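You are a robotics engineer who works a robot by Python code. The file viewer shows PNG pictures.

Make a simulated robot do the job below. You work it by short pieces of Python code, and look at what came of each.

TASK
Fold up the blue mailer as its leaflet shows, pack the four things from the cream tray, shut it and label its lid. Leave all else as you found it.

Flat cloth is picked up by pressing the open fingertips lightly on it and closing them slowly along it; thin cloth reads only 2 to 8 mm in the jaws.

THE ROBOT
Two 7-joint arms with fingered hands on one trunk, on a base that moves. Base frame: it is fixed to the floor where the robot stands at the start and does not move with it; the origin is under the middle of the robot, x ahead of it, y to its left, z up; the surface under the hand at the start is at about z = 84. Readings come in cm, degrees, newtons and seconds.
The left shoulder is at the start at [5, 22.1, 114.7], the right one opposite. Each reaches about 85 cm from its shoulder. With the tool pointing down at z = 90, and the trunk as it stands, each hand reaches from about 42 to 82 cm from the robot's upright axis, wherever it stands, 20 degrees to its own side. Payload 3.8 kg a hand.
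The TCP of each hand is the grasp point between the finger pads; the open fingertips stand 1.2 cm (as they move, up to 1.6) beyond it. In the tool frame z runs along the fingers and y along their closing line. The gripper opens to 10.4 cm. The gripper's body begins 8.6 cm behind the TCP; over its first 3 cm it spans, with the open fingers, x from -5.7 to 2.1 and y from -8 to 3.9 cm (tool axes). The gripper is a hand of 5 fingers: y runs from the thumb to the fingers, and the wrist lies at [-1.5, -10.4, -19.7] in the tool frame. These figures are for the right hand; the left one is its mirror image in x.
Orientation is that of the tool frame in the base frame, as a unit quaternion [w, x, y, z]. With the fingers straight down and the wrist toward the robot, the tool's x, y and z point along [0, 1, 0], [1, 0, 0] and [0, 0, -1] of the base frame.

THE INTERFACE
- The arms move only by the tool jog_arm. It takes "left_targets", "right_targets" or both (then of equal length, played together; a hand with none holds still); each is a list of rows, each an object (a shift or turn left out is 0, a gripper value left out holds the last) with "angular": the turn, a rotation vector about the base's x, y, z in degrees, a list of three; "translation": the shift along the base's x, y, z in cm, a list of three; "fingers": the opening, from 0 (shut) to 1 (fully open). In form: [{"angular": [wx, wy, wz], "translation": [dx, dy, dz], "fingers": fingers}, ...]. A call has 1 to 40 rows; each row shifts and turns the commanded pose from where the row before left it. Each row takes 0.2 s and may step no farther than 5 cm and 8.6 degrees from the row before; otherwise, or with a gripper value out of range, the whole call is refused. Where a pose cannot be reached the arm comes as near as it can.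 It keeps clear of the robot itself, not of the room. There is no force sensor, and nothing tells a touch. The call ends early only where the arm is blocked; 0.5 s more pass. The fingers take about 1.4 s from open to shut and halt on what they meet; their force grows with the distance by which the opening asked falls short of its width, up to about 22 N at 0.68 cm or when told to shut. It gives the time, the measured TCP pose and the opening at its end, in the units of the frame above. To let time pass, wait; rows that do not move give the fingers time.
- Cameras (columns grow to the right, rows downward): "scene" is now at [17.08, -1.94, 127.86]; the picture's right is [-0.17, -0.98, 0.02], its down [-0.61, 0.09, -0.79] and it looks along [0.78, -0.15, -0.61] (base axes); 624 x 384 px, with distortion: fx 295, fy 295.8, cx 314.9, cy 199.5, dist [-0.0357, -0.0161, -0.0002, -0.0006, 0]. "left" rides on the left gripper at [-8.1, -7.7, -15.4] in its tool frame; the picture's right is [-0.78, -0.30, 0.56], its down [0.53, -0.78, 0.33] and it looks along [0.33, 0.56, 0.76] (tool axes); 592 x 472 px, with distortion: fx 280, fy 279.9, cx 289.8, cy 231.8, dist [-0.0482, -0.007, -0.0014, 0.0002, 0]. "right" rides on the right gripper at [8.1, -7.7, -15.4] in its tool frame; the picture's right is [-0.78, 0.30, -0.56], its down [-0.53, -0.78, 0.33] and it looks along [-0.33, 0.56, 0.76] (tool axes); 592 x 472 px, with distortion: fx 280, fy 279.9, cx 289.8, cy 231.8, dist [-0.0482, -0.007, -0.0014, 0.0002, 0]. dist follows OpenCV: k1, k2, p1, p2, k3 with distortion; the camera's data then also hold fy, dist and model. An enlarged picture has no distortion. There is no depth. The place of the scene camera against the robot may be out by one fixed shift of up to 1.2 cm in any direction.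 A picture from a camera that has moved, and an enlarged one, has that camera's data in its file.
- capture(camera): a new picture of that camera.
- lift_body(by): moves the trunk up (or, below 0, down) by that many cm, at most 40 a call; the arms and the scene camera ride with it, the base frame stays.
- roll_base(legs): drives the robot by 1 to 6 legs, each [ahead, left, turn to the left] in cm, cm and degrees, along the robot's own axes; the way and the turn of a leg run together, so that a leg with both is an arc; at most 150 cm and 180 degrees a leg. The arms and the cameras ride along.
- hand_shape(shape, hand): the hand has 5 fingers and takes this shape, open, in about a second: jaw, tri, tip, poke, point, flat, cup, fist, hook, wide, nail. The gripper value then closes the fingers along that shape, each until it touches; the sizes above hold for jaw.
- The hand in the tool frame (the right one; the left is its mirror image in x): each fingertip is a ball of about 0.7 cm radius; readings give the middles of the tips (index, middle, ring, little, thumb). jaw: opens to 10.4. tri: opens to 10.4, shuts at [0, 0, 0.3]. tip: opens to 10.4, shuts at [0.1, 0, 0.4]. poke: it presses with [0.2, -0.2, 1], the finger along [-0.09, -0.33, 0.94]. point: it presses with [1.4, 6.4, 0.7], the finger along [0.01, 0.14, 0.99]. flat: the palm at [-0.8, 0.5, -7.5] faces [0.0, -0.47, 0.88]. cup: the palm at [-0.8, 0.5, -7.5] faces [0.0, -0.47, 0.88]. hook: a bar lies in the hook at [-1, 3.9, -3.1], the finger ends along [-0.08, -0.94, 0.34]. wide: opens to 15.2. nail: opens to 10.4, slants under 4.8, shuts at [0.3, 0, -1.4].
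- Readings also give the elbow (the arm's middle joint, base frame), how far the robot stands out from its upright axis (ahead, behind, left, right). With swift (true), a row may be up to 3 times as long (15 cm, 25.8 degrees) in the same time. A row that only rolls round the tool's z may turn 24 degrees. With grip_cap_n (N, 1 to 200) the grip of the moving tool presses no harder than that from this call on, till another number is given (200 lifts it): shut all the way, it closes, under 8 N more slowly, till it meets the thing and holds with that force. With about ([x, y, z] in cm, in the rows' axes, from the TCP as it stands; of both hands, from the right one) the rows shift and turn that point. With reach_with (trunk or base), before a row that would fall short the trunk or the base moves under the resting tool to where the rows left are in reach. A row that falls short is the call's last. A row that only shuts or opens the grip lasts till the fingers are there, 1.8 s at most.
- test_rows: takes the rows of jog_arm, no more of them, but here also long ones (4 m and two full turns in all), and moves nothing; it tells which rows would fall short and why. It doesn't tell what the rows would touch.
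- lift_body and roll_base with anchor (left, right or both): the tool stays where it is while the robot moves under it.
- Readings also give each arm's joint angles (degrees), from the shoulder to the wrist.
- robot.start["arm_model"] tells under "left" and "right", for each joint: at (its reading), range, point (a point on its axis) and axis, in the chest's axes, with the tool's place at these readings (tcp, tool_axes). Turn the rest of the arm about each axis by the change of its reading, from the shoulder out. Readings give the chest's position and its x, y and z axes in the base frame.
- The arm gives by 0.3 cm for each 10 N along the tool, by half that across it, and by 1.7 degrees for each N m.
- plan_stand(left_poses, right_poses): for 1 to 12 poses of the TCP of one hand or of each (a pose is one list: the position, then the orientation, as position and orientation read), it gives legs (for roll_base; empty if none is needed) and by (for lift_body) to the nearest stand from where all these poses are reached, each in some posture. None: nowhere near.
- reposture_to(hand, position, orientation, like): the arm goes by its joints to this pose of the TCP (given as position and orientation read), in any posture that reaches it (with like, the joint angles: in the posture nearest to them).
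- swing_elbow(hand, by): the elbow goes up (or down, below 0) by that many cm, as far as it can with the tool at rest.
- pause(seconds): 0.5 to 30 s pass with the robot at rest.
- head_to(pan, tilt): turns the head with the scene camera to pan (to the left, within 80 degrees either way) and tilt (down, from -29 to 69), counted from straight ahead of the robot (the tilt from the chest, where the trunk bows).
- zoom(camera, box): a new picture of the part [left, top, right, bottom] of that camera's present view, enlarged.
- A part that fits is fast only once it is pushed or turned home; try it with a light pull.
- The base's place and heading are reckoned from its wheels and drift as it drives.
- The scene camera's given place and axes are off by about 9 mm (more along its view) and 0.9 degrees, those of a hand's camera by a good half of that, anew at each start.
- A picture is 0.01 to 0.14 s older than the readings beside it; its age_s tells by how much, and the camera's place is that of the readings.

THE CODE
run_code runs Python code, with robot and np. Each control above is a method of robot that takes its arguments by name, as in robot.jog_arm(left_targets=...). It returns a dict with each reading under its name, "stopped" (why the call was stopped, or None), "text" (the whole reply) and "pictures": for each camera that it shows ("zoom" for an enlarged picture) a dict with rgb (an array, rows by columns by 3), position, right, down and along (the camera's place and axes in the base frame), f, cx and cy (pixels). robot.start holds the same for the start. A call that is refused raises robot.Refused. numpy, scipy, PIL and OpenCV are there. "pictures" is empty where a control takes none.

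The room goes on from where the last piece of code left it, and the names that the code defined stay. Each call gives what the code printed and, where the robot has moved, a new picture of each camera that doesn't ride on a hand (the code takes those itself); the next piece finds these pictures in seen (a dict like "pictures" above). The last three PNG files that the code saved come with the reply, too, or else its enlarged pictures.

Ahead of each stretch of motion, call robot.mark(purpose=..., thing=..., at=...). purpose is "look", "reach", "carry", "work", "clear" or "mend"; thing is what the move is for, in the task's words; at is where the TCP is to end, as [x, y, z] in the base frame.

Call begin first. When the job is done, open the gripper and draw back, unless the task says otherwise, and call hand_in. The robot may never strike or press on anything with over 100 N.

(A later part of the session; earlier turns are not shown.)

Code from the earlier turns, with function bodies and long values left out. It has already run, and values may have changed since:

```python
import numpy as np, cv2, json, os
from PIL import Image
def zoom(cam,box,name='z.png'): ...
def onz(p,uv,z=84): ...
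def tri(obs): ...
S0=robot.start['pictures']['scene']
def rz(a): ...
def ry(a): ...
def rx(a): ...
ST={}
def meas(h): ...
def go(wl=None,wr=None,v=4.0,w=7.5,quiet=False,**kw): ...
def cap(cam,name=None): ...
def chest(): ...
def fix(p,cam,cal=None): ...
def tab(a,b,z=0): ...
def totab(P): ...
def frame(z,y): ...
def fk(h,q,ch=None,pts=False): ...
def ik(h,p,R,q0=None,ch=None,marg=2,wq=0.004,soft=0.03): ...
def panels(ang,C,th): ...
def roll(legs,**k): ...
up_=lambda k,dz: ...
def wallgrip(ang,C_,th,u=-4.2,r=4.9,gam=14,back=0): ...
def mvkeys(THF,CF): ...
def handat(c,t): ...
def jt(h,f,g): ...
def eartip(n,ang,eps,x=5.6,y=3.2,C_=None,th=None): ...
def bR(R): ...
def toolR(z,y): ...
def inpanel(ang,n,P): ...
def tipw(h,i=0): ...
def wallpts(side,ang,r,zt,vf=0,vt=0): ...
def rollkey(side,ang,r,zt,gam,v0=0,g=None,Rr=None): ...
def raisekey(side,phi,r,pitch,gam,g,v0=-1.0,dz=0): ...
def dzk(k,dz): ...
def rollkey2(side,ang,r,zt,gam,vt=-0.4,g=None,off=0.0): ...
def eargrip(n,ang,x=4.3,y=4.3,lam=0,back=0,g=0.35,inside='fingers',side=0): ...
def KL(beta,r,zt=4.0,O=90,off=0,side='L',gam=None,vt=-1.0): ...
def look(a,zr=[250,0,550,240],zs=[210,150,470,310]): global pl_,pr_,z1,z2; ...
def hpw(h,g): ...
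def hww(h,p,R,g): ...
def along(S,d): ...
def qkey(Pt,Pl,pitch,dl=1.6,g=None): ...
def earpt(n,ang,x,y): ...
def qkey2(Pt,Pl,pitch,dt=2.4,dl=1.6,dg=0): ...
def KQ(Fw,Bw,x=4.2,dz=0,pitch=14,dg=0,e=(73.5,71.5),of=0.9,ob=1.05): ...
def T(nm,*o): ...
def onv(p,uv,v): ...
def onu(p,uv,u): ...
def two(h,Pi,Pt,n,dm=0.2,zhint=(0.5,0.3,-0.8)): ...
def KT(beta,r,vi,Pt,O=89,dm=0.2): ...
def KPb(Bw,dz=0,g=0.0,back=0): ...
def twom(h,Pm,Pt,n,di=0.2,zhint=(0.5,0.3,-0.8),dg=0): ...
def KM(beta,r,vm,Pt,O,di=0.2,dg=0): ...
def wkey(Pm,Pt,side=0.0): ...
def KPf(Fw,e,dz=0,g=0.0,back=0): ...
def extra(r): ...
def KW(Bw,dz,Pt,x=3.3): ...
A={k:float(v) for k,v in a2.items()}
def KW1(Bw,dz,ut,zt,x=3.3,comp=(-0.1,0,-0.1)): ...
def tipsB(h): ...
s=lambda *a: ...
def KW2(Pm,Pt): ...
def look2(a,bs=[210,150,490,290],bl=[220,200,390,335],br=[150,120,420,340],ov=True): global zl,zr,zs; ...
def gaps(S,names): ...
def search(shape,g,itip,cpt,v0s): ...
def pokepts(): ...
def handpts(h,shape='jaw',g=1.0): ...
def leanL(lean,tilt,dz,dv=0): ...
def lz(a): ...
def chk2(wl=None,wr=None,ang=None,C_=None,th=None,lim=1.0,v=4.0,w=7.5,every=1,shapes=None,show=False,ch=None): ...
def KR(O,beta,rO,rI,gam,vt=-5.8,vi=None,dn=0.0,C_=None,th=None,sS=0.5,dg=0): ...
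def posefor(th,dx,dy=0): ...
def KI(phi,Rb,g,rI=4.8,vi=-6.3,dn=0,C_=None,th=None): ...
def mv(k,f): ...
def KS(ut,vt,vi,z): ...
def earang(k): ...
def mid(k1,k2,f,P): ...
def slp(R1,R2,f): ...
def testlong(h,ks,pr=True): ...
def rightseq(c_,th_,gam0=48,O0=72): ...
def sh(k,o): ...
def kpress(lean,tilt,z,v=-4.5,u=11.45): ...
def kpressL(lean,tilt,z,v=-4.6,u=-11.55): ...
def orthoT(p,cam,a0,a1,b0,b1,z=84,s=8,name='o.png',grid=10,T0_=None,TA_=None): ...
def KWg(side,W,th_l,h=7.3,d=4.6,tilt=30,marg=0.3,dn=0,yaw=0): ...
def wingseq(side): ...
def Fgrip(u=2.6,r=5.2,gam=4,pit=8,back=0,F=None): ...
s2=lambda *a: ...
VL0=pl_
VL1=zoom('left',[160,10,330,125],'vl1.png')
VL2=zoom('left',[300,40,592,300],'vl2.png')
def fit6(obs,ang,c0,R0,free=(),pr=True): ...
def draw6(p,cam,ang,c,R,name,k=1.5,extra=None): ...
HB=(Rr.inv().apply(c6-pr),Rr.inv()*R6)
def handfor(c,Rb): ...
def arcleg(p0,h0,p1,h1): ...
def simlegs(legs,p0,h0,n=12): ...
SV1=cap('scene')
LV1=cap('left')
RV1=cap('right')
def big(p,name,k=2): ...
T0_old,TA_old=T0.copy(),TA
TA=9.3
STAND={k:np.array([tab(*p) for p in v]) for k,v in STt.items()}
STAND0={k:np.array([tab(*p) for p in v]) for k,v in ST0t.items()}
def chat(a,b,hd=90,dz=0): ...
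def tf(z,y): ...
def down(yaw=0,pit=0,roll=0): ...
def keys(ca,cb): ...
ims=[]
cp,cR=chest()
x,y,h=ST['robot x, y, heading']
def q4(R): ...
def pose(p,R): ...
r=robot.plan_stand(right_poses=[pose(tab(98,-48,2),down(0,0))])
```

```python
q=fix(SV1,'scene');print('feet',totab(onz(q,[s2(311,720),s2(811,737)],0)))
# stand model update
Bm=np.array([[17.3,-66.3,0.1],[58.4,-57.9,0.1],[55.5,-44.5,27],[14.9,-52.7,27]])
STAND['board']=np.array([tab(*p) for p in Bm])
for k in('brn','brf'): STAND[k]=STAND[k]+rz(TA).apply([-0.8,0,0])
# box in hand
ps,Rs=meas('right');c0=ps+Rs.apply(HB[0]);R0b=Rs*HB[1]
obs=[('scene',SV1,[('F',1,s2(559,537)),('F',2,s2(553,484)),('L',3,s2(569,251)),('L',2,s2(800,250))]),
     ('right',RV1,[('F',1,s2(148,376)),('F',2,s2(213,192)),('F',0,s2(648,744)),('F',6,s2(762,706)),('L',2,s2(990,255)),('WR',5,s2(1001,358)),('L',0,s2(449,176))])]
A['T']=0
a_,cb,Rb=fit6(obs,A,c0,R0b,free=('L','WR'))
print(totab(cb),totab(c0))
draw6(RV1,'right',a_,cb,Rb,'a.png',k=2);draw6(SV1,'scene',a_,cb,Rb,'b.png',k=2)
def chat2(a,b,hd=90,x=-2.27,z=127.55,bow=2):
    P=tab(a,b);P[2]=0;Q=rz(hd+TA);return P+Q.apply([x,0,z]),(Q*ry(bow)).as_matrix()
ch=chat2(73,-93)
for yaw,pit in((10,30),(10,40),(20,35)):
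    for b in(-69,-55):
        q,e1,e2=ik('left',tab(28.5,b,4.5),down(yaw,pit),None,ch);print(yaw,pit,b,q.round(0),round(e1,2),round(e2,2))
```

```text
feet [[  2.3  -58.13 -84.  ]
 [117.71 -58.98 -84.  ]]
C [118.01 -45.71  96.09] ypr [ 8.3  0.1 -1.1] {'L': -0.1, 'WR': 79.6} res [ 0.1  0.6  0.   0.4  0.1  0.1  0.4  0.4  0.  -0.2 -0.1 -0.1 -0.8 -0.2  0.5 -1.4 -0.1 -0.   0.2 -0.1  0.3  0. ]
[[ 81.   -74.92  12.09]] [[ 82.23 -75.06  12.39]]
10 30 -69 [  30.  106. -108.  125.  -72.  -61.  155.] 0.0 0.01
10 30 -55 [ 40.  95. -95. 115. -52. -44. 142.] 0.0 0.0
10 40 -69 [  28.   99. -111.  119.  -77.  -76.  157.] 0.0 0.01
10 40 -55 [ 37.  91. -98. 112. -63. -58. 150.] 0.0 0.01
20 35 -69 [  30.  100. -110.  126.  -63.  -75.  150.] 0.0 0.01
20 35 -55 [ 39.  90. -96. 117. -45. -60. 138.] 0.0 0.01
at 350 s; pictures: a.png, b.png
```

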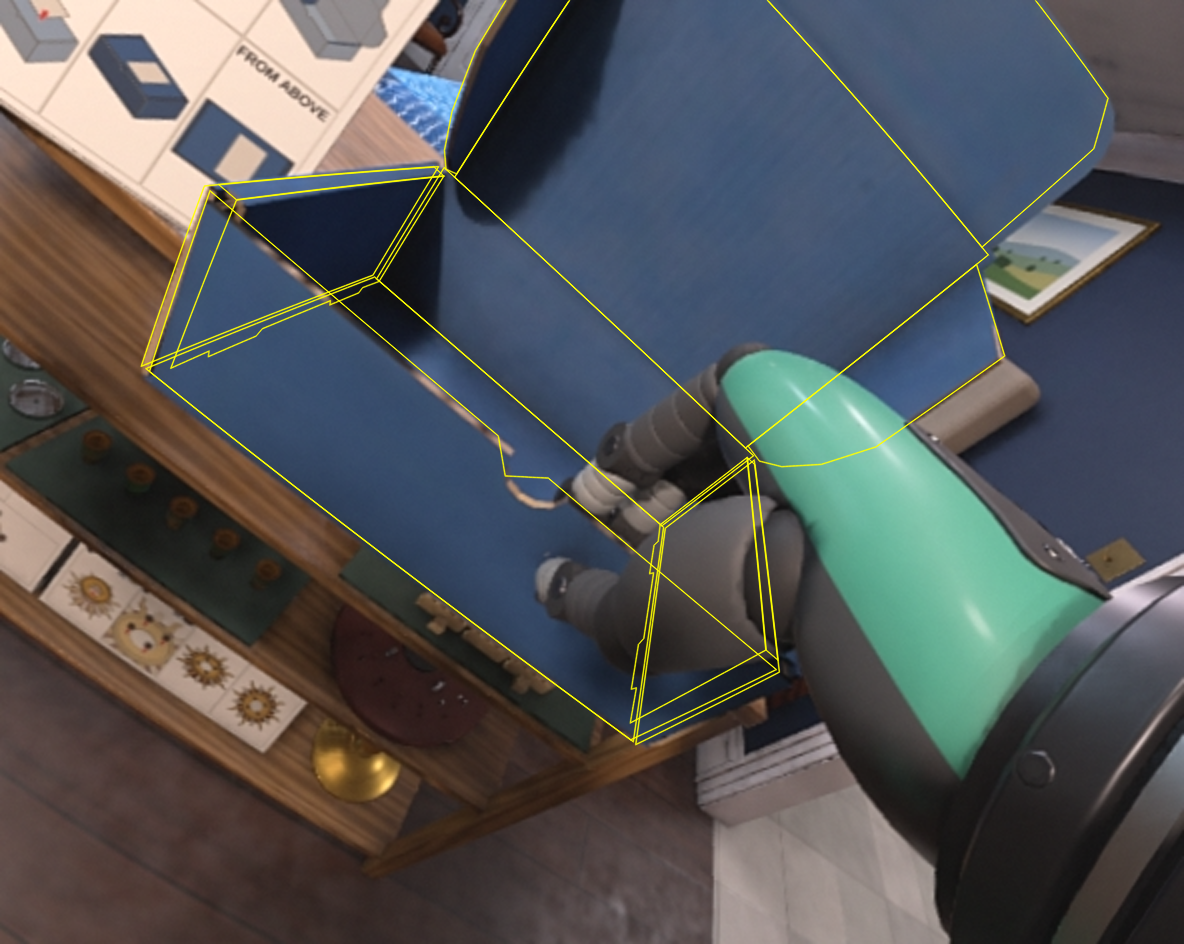

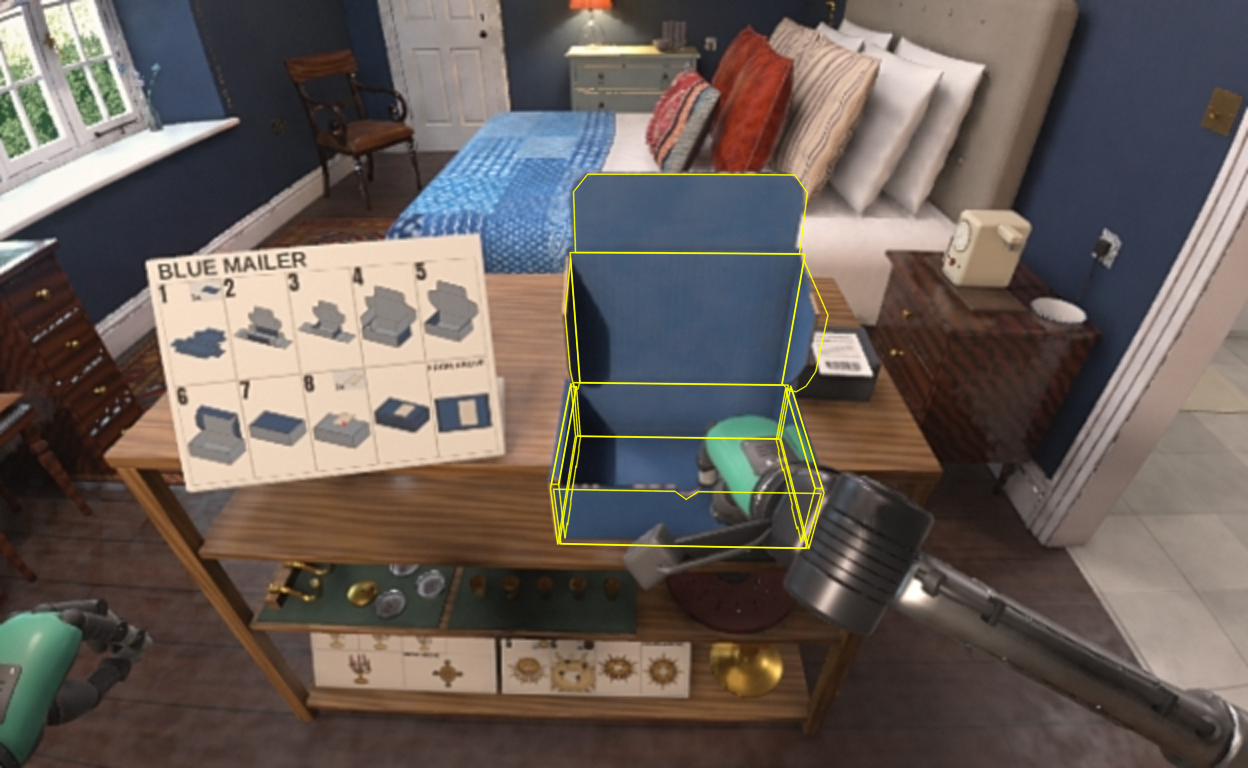

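```python
z1=zoom('right',[280,300,430,420],'a.png');z2=zoom('right',[50,60,270,235],'b.png');z3=zoom('scene',[250,70,450,290],'c.png')
for n in('a.png','b.png','c.png'):
    im=Image.open(n);im.resize((int(im.width*1.5),int(im.height*1.5)),Image.BICUBIC).save(n)
```

```text
at 350 s; pictures: a.png, b.png, c.png
```

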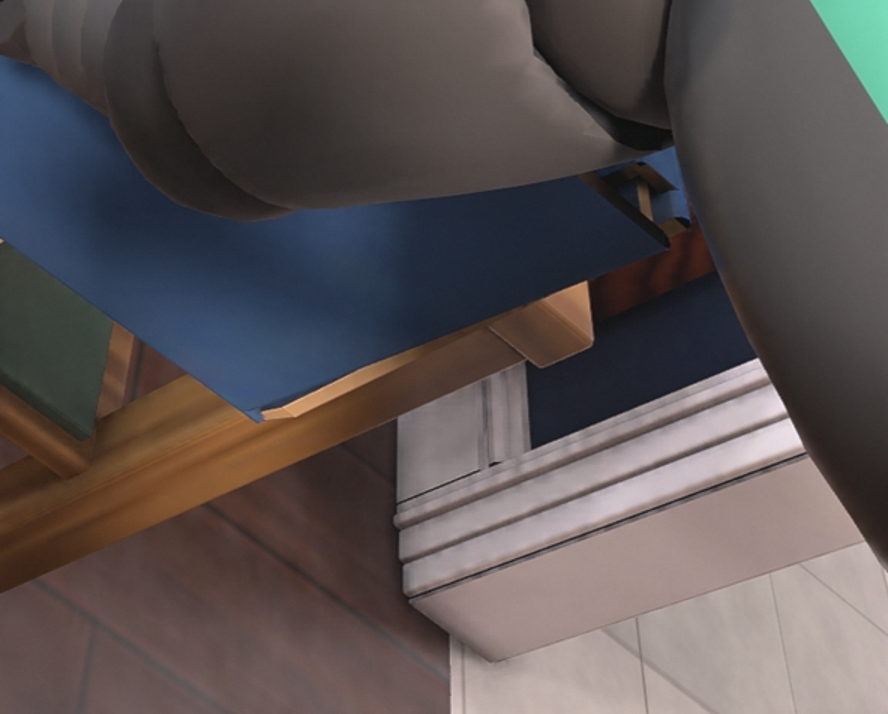

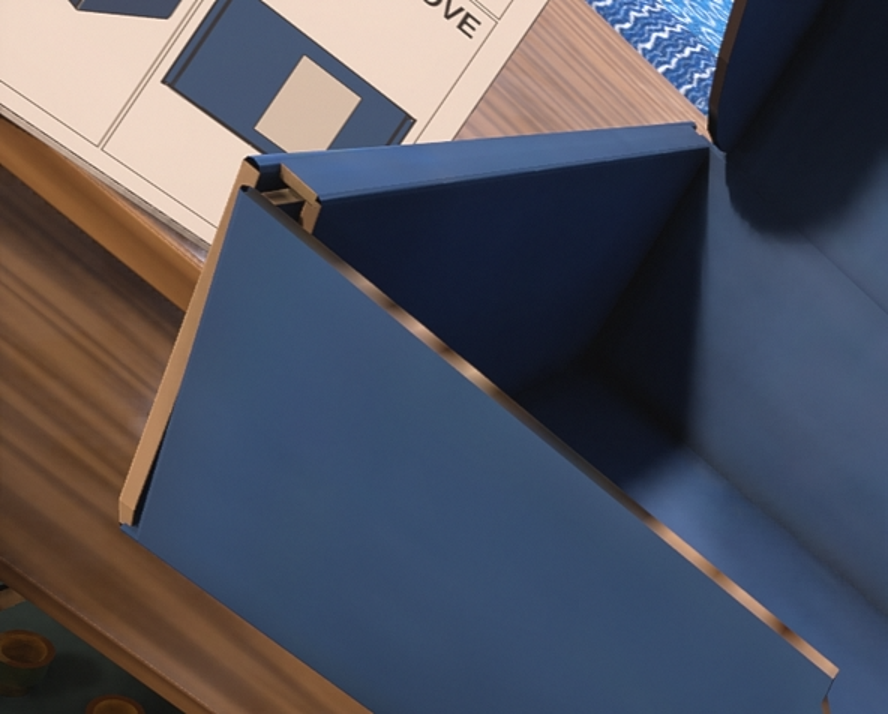

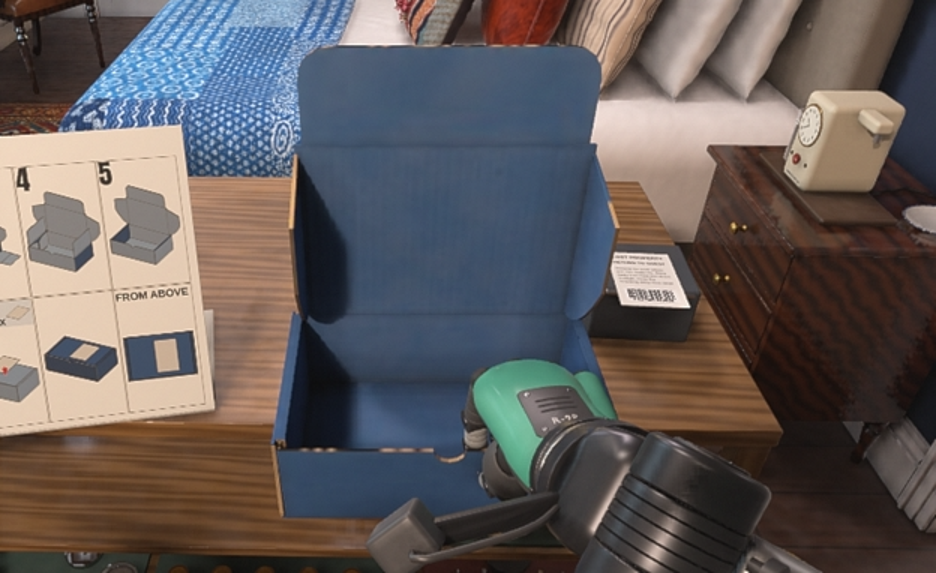

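```python
obs=[('scene',z3,[('F',1,s(284,517)),('F',2,s(279,448)),('L',3,s(298,146)),('L',2,s(594,145)),('WR',5,s(616,228)),('WL',5,s(291,230))]),
     ('right',z1,[('F',0,s(257,419)),('F',6,s(668,246))]),('right',z2,[('F',1,s(135,527)),('F',2,s(243,189)),('L',0,s(722,150))]),('right',RV1,[('L',2,s2(990,255)),('WR',5,s2(1001,358))])]
a_,cb,Rb=fit6(obs,A,cb,Rb,free=('L','WR','WL'))
ps,Rs=meas('right');HB=(Rs.inv().apply(cb-ps),Rs.inv()*Rb)
x,y,h=ST['robot x, y, heading'];me=totab([x,y,84])[0];d=rz(-(h-TA)).apply([73-me[0],-92.7-me[1],0]);leg=[float(d[0]),float(d[1]),float(90+TA-h)];print('leg',leg)
# left pre-push pose in the robot's frame
Q=rz(h-(90+TA));pl=np.array([x,y,0])+Q.apply(tab(28.5,-68.5,5)-tab(73,-92.7,-84));Rl=Q*down(10,32)
print(pl);chk2(wl=[(pl,Rl,0)],ang=None,C_=np.array([0,0,0.]),th=0)
robot.mark(purpose='reach',thing='leaflet stand',at=[float(v) for v in pl])
go(wl=[(pl,Rl,0)],v=3.5)
robot.mark(purpose='carry',thing='blue mailer',at=[float(v) for v in ps+rz(h).apply([leg[0],leg[1],0])])
r=roll([leg]);print(r['text'][:300])
```

```text
C [118.31 -46.02  96.33] ypr [ 8.9 -1.  -1.3] {'L': 0.8, 'WR': 86.8, 'WL': 90.0} res [ 0.4  0.6  0.   0.3 -0.   0.3  0.6  0.3  0.4 -0.   0.  -0.1 -0.3 -0.1 -0.1 -0.6 -0.1 -0.   0.2 -0.5  0.1  0.1  0.1 -0.1 -0.  -0.7]
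leg [37.45150039701374, 4.6142890196471456, 1.7000000000000028]
[ 75.2  -82.97  89.  ]
3 left [ 75.2 -83.   89. ] [  31.  105. -109.  124.  -73.  -63.  156.] 
left [ 74.99 -83.02  88.85] err [-0.21 -0.05 -0.15] rot err [-0.3 -0.1  0.1] w 0.0 J [30.2, 105.3, -108.8, 124.3, -72.9, -63.0, 155.8] elb [72.01, -109.2, 131.47]
right [122.38 -53.74 101.99] err [-0.32 -0.24  0.19] rot err [-0.1  0.1  0.1] w 0.03 J [36.6, 41.2, -55.7, 127.7, 4.0, -73.3, 57.1] elb [159.7, -79.26, 108.98]
t 351.1 chest [122.82, -103.27, 127.47] base [122.49, -101.08, 97.6] stopped None
left [ 64.33 -48.65  88.87] err [-0.15 -0.06 -0.15] rot err [-0.3 -0.1  0.1] w 0.0 J [30.2, 105.3, -108.7, 124.2, -72.8, -62.8, 155.8] elb [62.39, -74.77, 131.69]
right [110.85 -17.78 102.07] err [-0.15 -0.15  0.15] rot err [-0.1  0.1  0.1] w 0.03 J [36.6, 41.2, -55.7, 127.7, 4.0, -73.3, 57.1] elb [148.61, -42.31, 109.17]
t 354.5 chest [112.67, -67.37, 127.59] base [112.42, -65.18, 99.1] stopped None
time: 354.5
left_position: [64.33, -48.65, 88.87]
left_orientation: [-0.046, -0.163, 0.948, 0.271]
left_width: 0.0
left_shape: jaw
left_fingertips: [[-0.7, 0.41, 0.4], [1.1, 0.28, 0.35], [2.73, 0.31, 0.03], [4.17, 0.63, -1.29], [0.16, -0.29, 0.25]]
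left_joint angles: [30.2, 105.3, -108.7, 124.2, -72
at 354 s; pictures: scene
```

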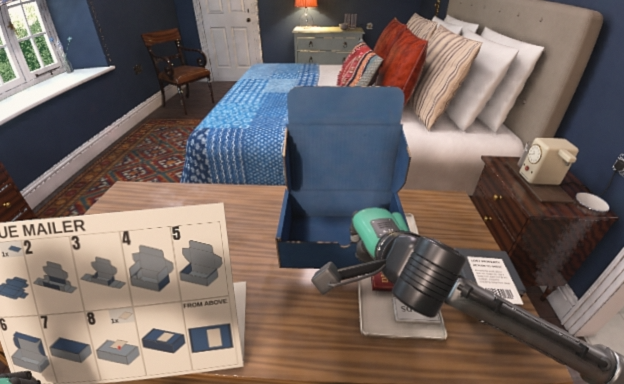

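```python
SV2=cap('scene');LV2=cap('left');RV2=cap('right')
tp=np.array([tab(0,0),tab(119,0),tab(119,-59.8),tab(0,-59.8)])
draw6(SV2,'scene',None,None,None,'a.png',k=2,extra=[tp,STAND['board']])
draw6(LV2,'left',None,None,None,'b.png',k=2,extra=[tp,STAND['board']])
draw6(RV2,'right',None,None,None,'c.png',k=2,extra=[tp,STAND['board']])
print(totab([*ST['robot x, y, heading'][:2],84]),totab(meas('left')[0]))
```

```text
[[ 72.34 -93.22   0.  ]] [[ 27.56 -69.14   4.87]]
at 354 s; pictures: a.png, b.png, c.png
```

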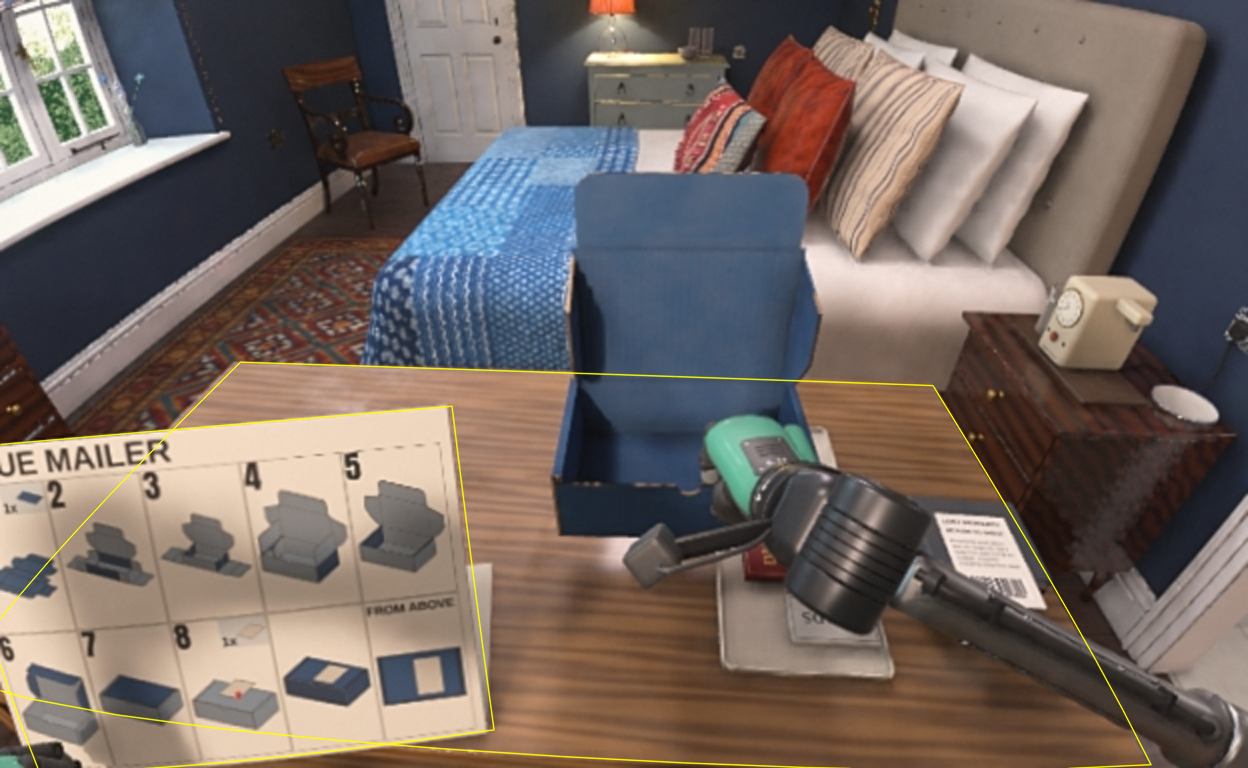

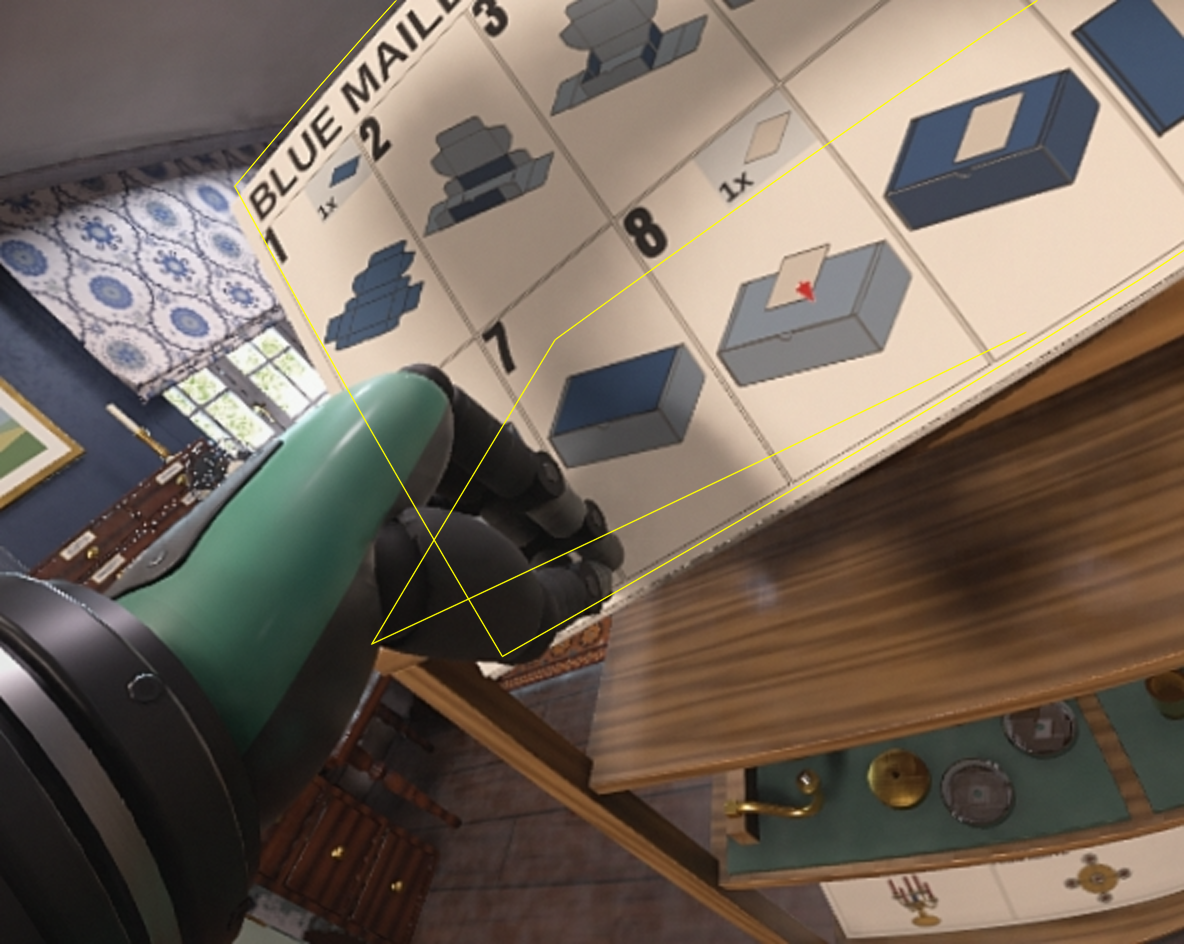

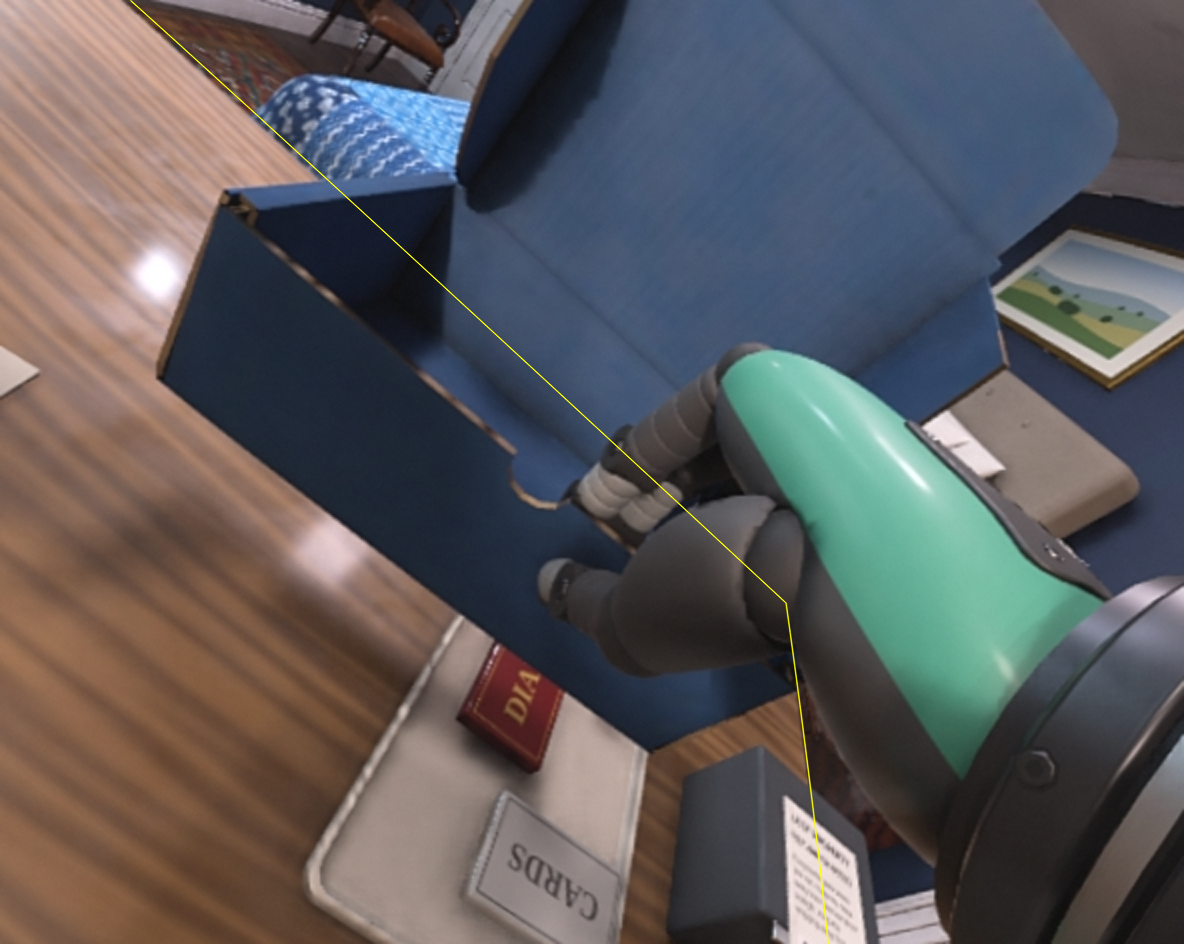

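```python
qs=fix(SV2,'scene');qr=fix(RV2,'right');ql=fix(LV2,'left')
print('TR',totab(onz(qs,s2(449,407),111)),'BR',totab(onz(qs,s2(487,729),84.3)),'plate',totab(onz(qs,s2(491,564),84.3)),totab(onz(qr,s2(39,372),84.3)),totab(tri([(qs,s2(491,564)),(qr,s2(39,372))])[0]))
print('TL',totab(onz(ql,s2(234,199),111)),'bottom',totab(onz(ql,[s2(612,612),s2(900,442),s2(1150,292)],84.3)))
print('tray',totab(onz(qs,[s2(721,670),s2(893,678),s2(828,427)],84.6)),totab(onz(qr,[s2(305,880),s2(458,616),s2(650,753)],85)))
z1=zoom('right',[280,300,430,420],'a.png');z2=zoom('right',[50,60,270,235],'b.png');z3=zoom('scene',[250,70,450,290],'c.png')
for n in('a.png','b.png','c.png'):
    im=Image.open(n);im.resize((int(im.width*1.5),int(im.height*1.5)),Image.BICUBIC).save(n)
```

```text
TR [[ 55.34 -44.67  27.  ]] BR [[ 57.84 -57.99   0.3 ]] plate [[ 54.02 -39.73   0.3 ]] [[ 54.62 -40.68   0.3 ]] [[ 53.96 -39.74  -0.36]]
TL [[ 13.51 -51.8   27.  ]] bottom [[ 24.52 -66.36   0.3 ]
 [ 37.58 -63.37   0.3 ]
 [ 46.74 -61.57   0.3 ]]
tray [[ 79.57 -51.34   0.6 ]
 [ 96.48 -51.56   0.6 ]
 [ 98.45 -12.82   0.6 ]] [[ 80.24 -52.1    1.  ]
 [ 80.43 -36.18   1.  ]
 [ 97.7  -35.35   1.  ]]
at 354 s; pictures: a.png, b.png, c.png
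```

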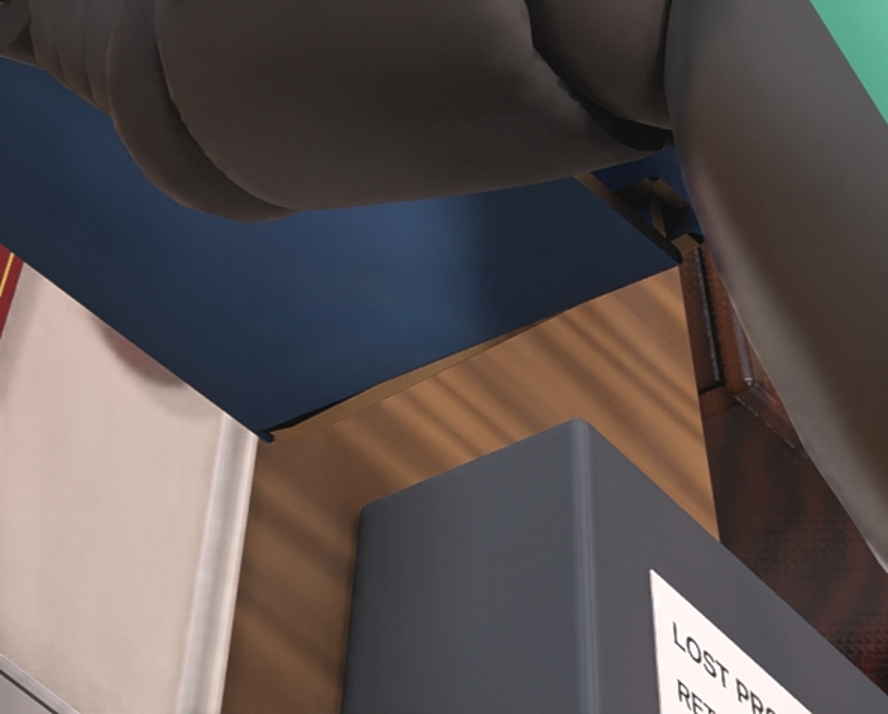

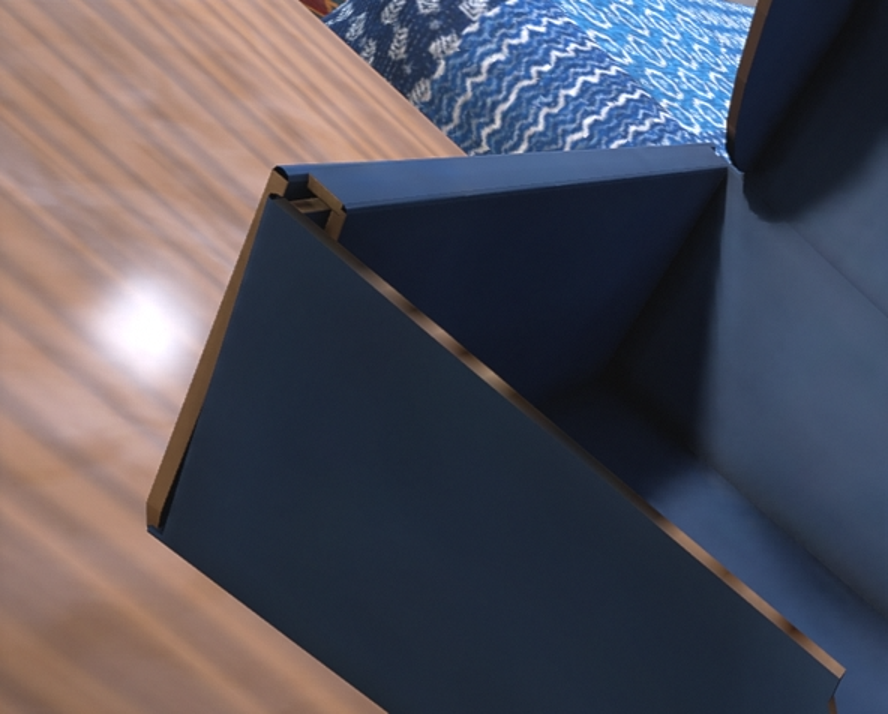

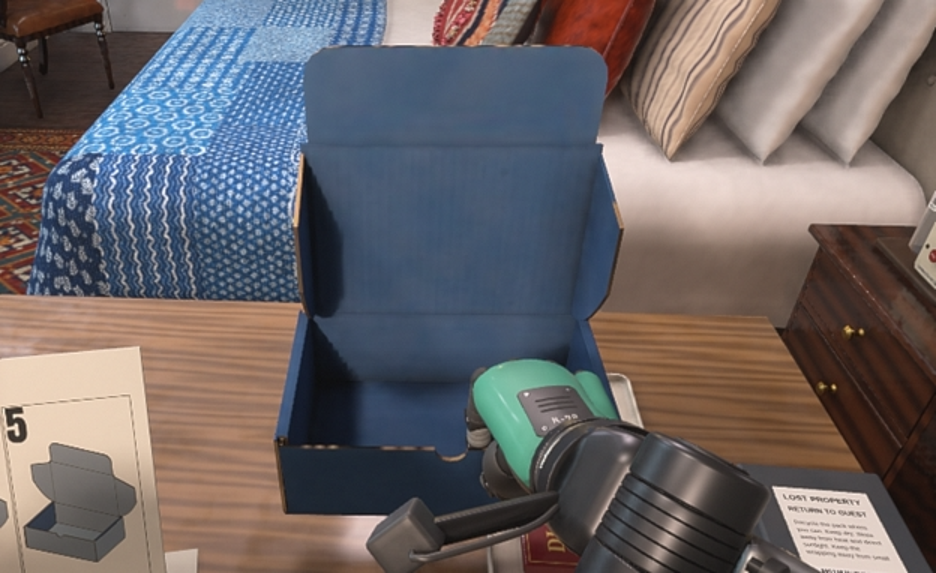

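```python
ps,Rs=meas('right');c0=ps+Rs.apply(HB[0]);R0b=Rs*HB[1]
obs=[('scene',z3,[('F',1,s(286,513)),('F',2,s(281,445)),('L',3,s(304,145)),('L',2,s(601,144)),('WR',5,s(621,228)),('WL',5,s(296,228))]),
     ('right',z1,[('F',0,s(268,440)),('F',6,s(680,264))]),('right',z2,[('F',1,s(162,531)),('F',2,s(270,197)),('L',0,s(742,170))]),('right',RV2,[('L',2,s2(997,259)),('WR',5,s2(1007,366))])]
a_,cb,Rb=fit6(obs,A,c0,R0b,free=('L','WR','WL'));print(totab(cb),totab(c0))
HB=(Rs.inv().apply(cb-ps),Rs.inv()*Rb)
STAND={k:v+rz(TA).apply([-0.5,-0.3,0]) for k,v in STAND.items()}
STAND0={k:v+rz(TA).apply([-1.0,-0.3,0]) for k,v in STAND0.items()}
THb=TA-1
w1=handfor(tab(68,-27.5,7),rz(THb));w2=handfor(tab(66.6,-25.3,2.2),rz(THb));w3=handfor(tab(66.6,-25.3,0.25),rz(THb))
Rl=down(9,32)
far=np.array([0,0,0.])
print('displaced');chk2(wr=[w1,w2,w3],ang=None,C_=far,th=0,lim=5,v=3)
keep=STAND;STAND=STAND0
print('restored');chk2(wr=[w1,w2,w3],ang=None,C_=far,th=0,lim=5,v=3);STAND=keep
chk2(wl=[(tab(28.6,-65.5,4.3),Rl,0),(tab(28.0,-60,4.3),Rl,0)],ang=None,C_=far,th=0,lim=2,v=1)
```

```text
C [106.77 -10.26  96.4 ] ypr [ 9.  -1.  -1.9] {'L': 0.5, 'WR': 87.2, 'WL': 90.8} res [ 0.4  0.7  0.   0.3 -0.1  0.3  0.5  0.3  0.2 -0.  -0.  -0.1 -0.2 -0.2 -0.  -0.6 -0.1 -0.   0.2 -0.4  0.   0.1  0.1 -0.  -0.  -1. ]
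[[ 75.64 -38.11  12.4 ]] [[ 75.21 -38.15  12.43]]
displaced
7 right [100.   -6.7  89.7] [ 42.  14. -63.  79.  -9. -50.  63.] table:4.4(thumb9)
restored
7 right [100.   -6.7  89.7] [ 42.  14. -63.  79.  -9. -50.  63.] table:4.4(thumb9)
3 left [ 64.8 -44.9  88.3]  board:1.6(mid9) brn:1.8(ring9)
4 left [ 64.5 -44.   88.3]  board:0.8(mid9) brn:1.1(ring9)
5 left [ 64.3 -43.1  88.3]  board:-0.0(mid9) brn:0.5(ring9)
6 left [ 64.  -42.2  88.3]  board:-0.7(idx9) brn:0.3(ring9)
7 left [ 63.8 -41.3  88.3]  board:-0.8(mid6) brn:-0.2(lit9)
8 left [ 63.5 -40.4  88.3]  board:-0.9(mid4) brn:-0.4(lit8)
9 left [ 63.3 -39.6  88.3] [  37.   98. -100.  119.  -62.  -52.  149.] board:-0.9(lit5) brn:-0.5(lit6)
at 354 s; pictures: none, as the robot has not moved
```

```python
robot.mark(purpose='mend',thing='leaflet stand',at=[float(v) for v in tab(28.0,-59.5,4.3)])
go(wl=[(tab(28.6,-65.3,4.3),Rl,0,2),(tab(28.3,-62.4,4.3),Rl,0,4),(tab(28.0,-59.5,4.3),Rl,0,4)],
   wr=[(*handfor(tab(73.5,-35,11.2),rz(THb))[:2],0,2),(*w1[:2],0,4),(*w2[:2],0,4)],v=3)
SV3=cap('scene');LV3=cap('left');RV3=cap('right')
draw6(SV3,'scene',None,None,None,'a.png',k=2,extra=[STAND0['board']])
draw6(LV3,'left',None,None,None,'b.png',k=2,extra=[STAND0['board']])
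ps,Rs=meas('right');draw6(RV3,'right',a_,ps+Rs.apply(HB[0]),Rs*HB[1],'c.png',k=2)
```

```text
left [ 63.18 -39.05  88.16] err [-0.03  0.02 -0.14] rot err [-0.1 -0.1  0.1] w 0.0 J [35.8, 97.9, -98.9, 118.2, -61.2, -51.2, 148.5] elb [61.34, -72.48, 128.28]
right [99.85 -6.74 91.76] err [-0.12 -0.02  0.14] rot err [-0.1  0.   0.3] w 0.02 J [42.8, 15.0, -61.3, 82.3, -6.7, -52.2, 60.0] elb [135.82, -39.06, 106.44]
t 356.9 chest [112.63, -67.39, 127.51] base [112.43, -65.19, 99.1] stopped None
at 357 s; pictures: scene, a.png, b.png, c.png
```

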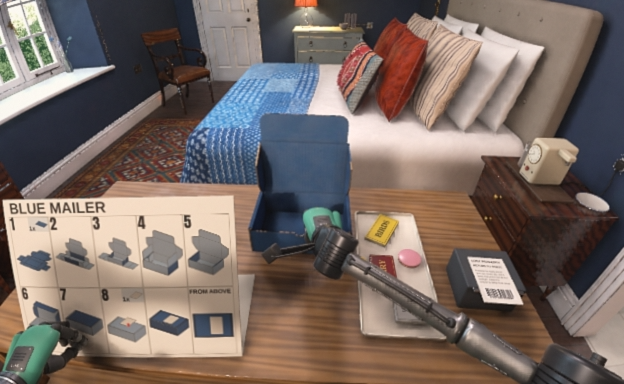

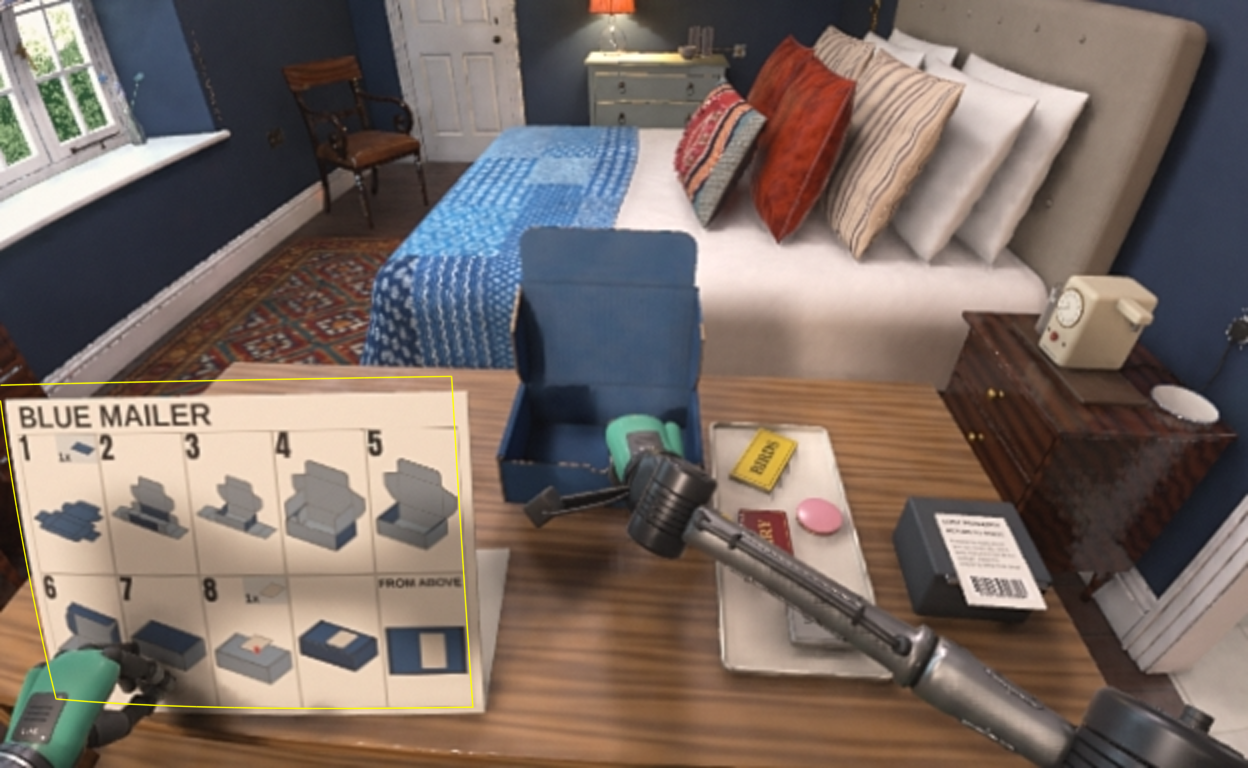

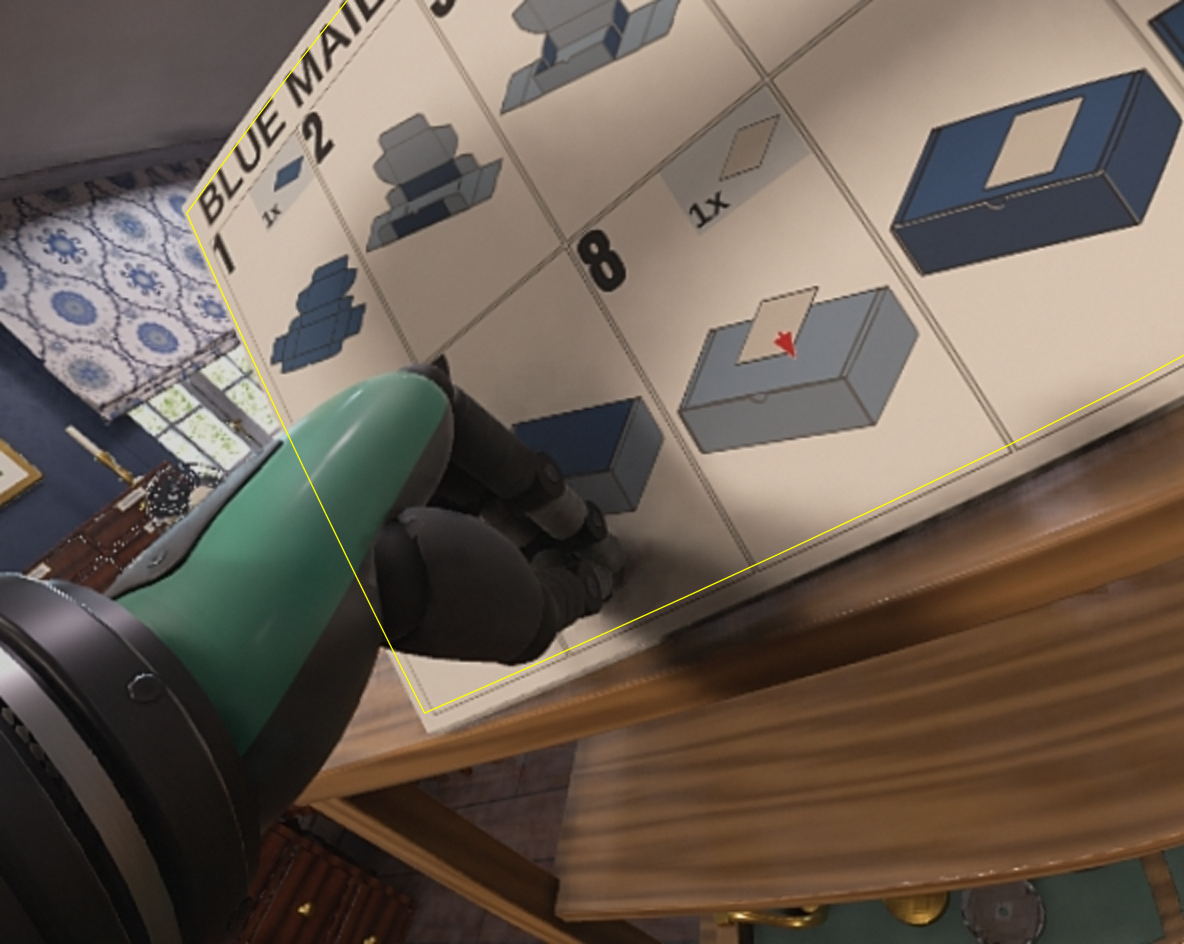

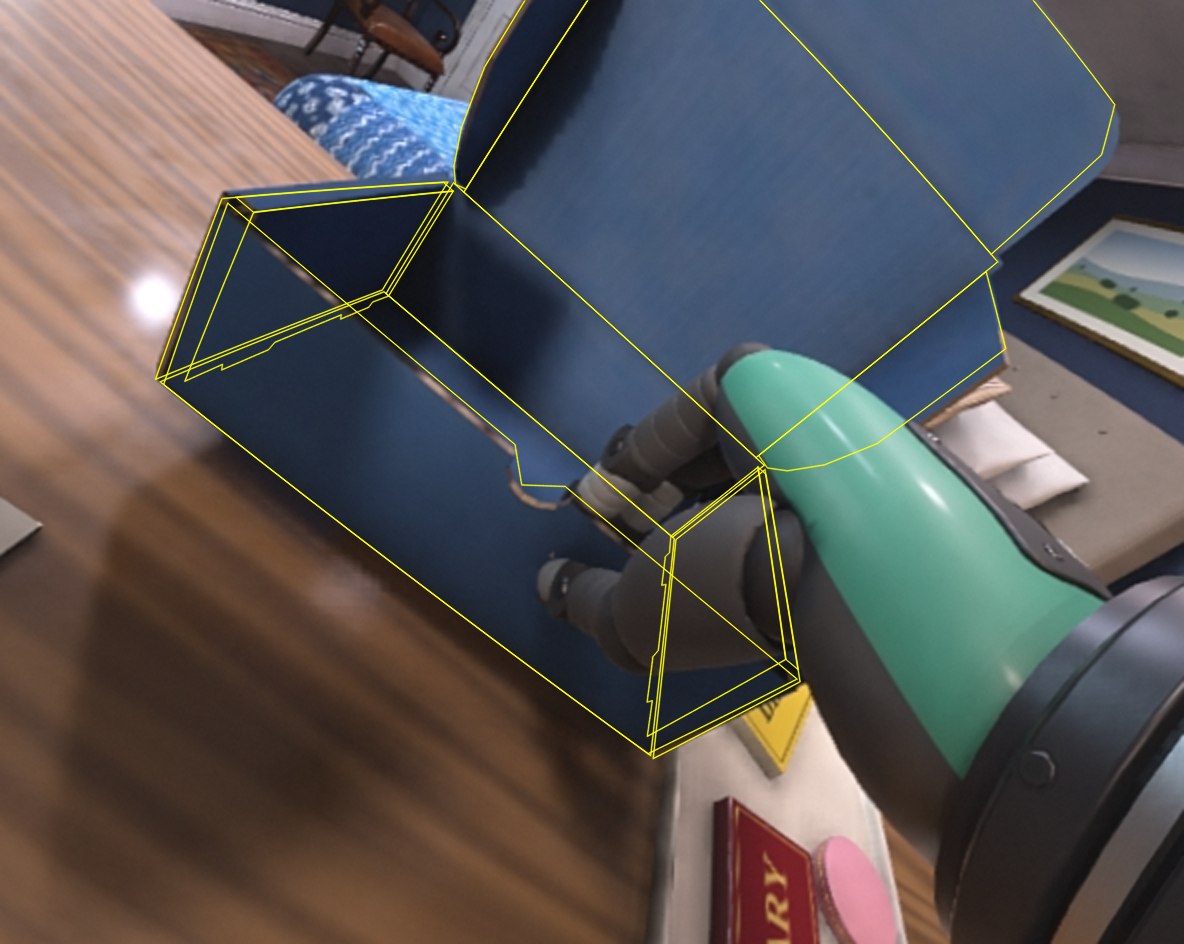

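```python
qs=fix(SV3,'scene');qr=fix(RV3,'right');ql=fix(LV3,'left')
TLn=onz(qs,s2(5,400),111)[0];TRn=onz(qs,s2(466,392),111)[0];BRn=onz(qs,s2(483,712),84.3)[0];BLn=onz(ql,s2(428,733),84.3)[0]
print(totab([BLn,BRn,TRn,TLn]),'\nplate',totab(onz(qs,s2(509,549),84.3)),totab(onz(qr,s2(42,524),84.3)))
print(totab(STAND0['board']))
print('edge',totab(onz(qs,[s2(170,729),s2(500,754),s2(800,766)],84)),totab(onz(ql,[s2(300,775),s2(600,680),s2(1100,505)],84)))
```

```text
[[ 15.72 -60.77   0.3 ]
 [ 57.08 -56.42   0.3 ]
 [ 56.14 -42.5   27.  ]
 [ 15.55 -46.03  27.  ]] 
plate [[ 55.63 -37.42   0.3 ]] [[ 56.13 -38.28   0.3 ]]
[[ 14.23 -59.25   0.1 ]
 [ 55.91 -55.89   0.1 ]
 [ 54.22 -40.24  27.  ]
 [ 12.6  -43.91  27.  ]]
edge [[ 28.05 -60.37   0.  ]
 [ 59.39 -59.89   0.  ]
 [ 86.01 -59.66   0.  ]] [[  3.57 -60.74   0.  ]
 [ 25.51 -60.56   0.  ]
 [ 41.57 -60.55   0.  ]]
at 357 s; pictures: none, as the robot has not moved
```

```python
w3=handfor(tab(66.6,-25.3,0.1),rz(THb))
robot.mark(purpose='carry',thing='blue mailer',at=[float(v) for v in w3[0]])
go(wl=[(tab(27.5,-58.2,4.3),Rl,0,3)],wr=[(*w3[:2],0,3)],v=3)
SV4=cap('scene');RV4=cap('right')
big(SV4,'a.png');big(RV4,'b.png')
Zt=zoom('scene',[340,195,540,345],'c.png');big(Zt,'c.png')
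```

```text
left [ 62.21 -37.73  88.16] err [-0.3   0.13 -0.14] rot err [-0.1 -0.1  0.1] w 0.0 J [36.6, 97.0, -97.6, 116.3, -60.2, -49.1, 148.5] elb [61.14, -72.24, 127.72]
right [99.91 -6.71 89.6 ] err [-0.06  0.01  0.08] rot err [-0.   0.   0.3] w 0.02 J [41.4, 14.1, -61.6, 79.4, -9.2, -49.5, 61.6] elb [134.99, -39.92, 105.71]
t 357.8 chest [112.64, -67.39, 127.51] base [112.43, -65.19, 99.1] stopped None
at 358 s; pictures: scene, a.png, b.png, c.png
```

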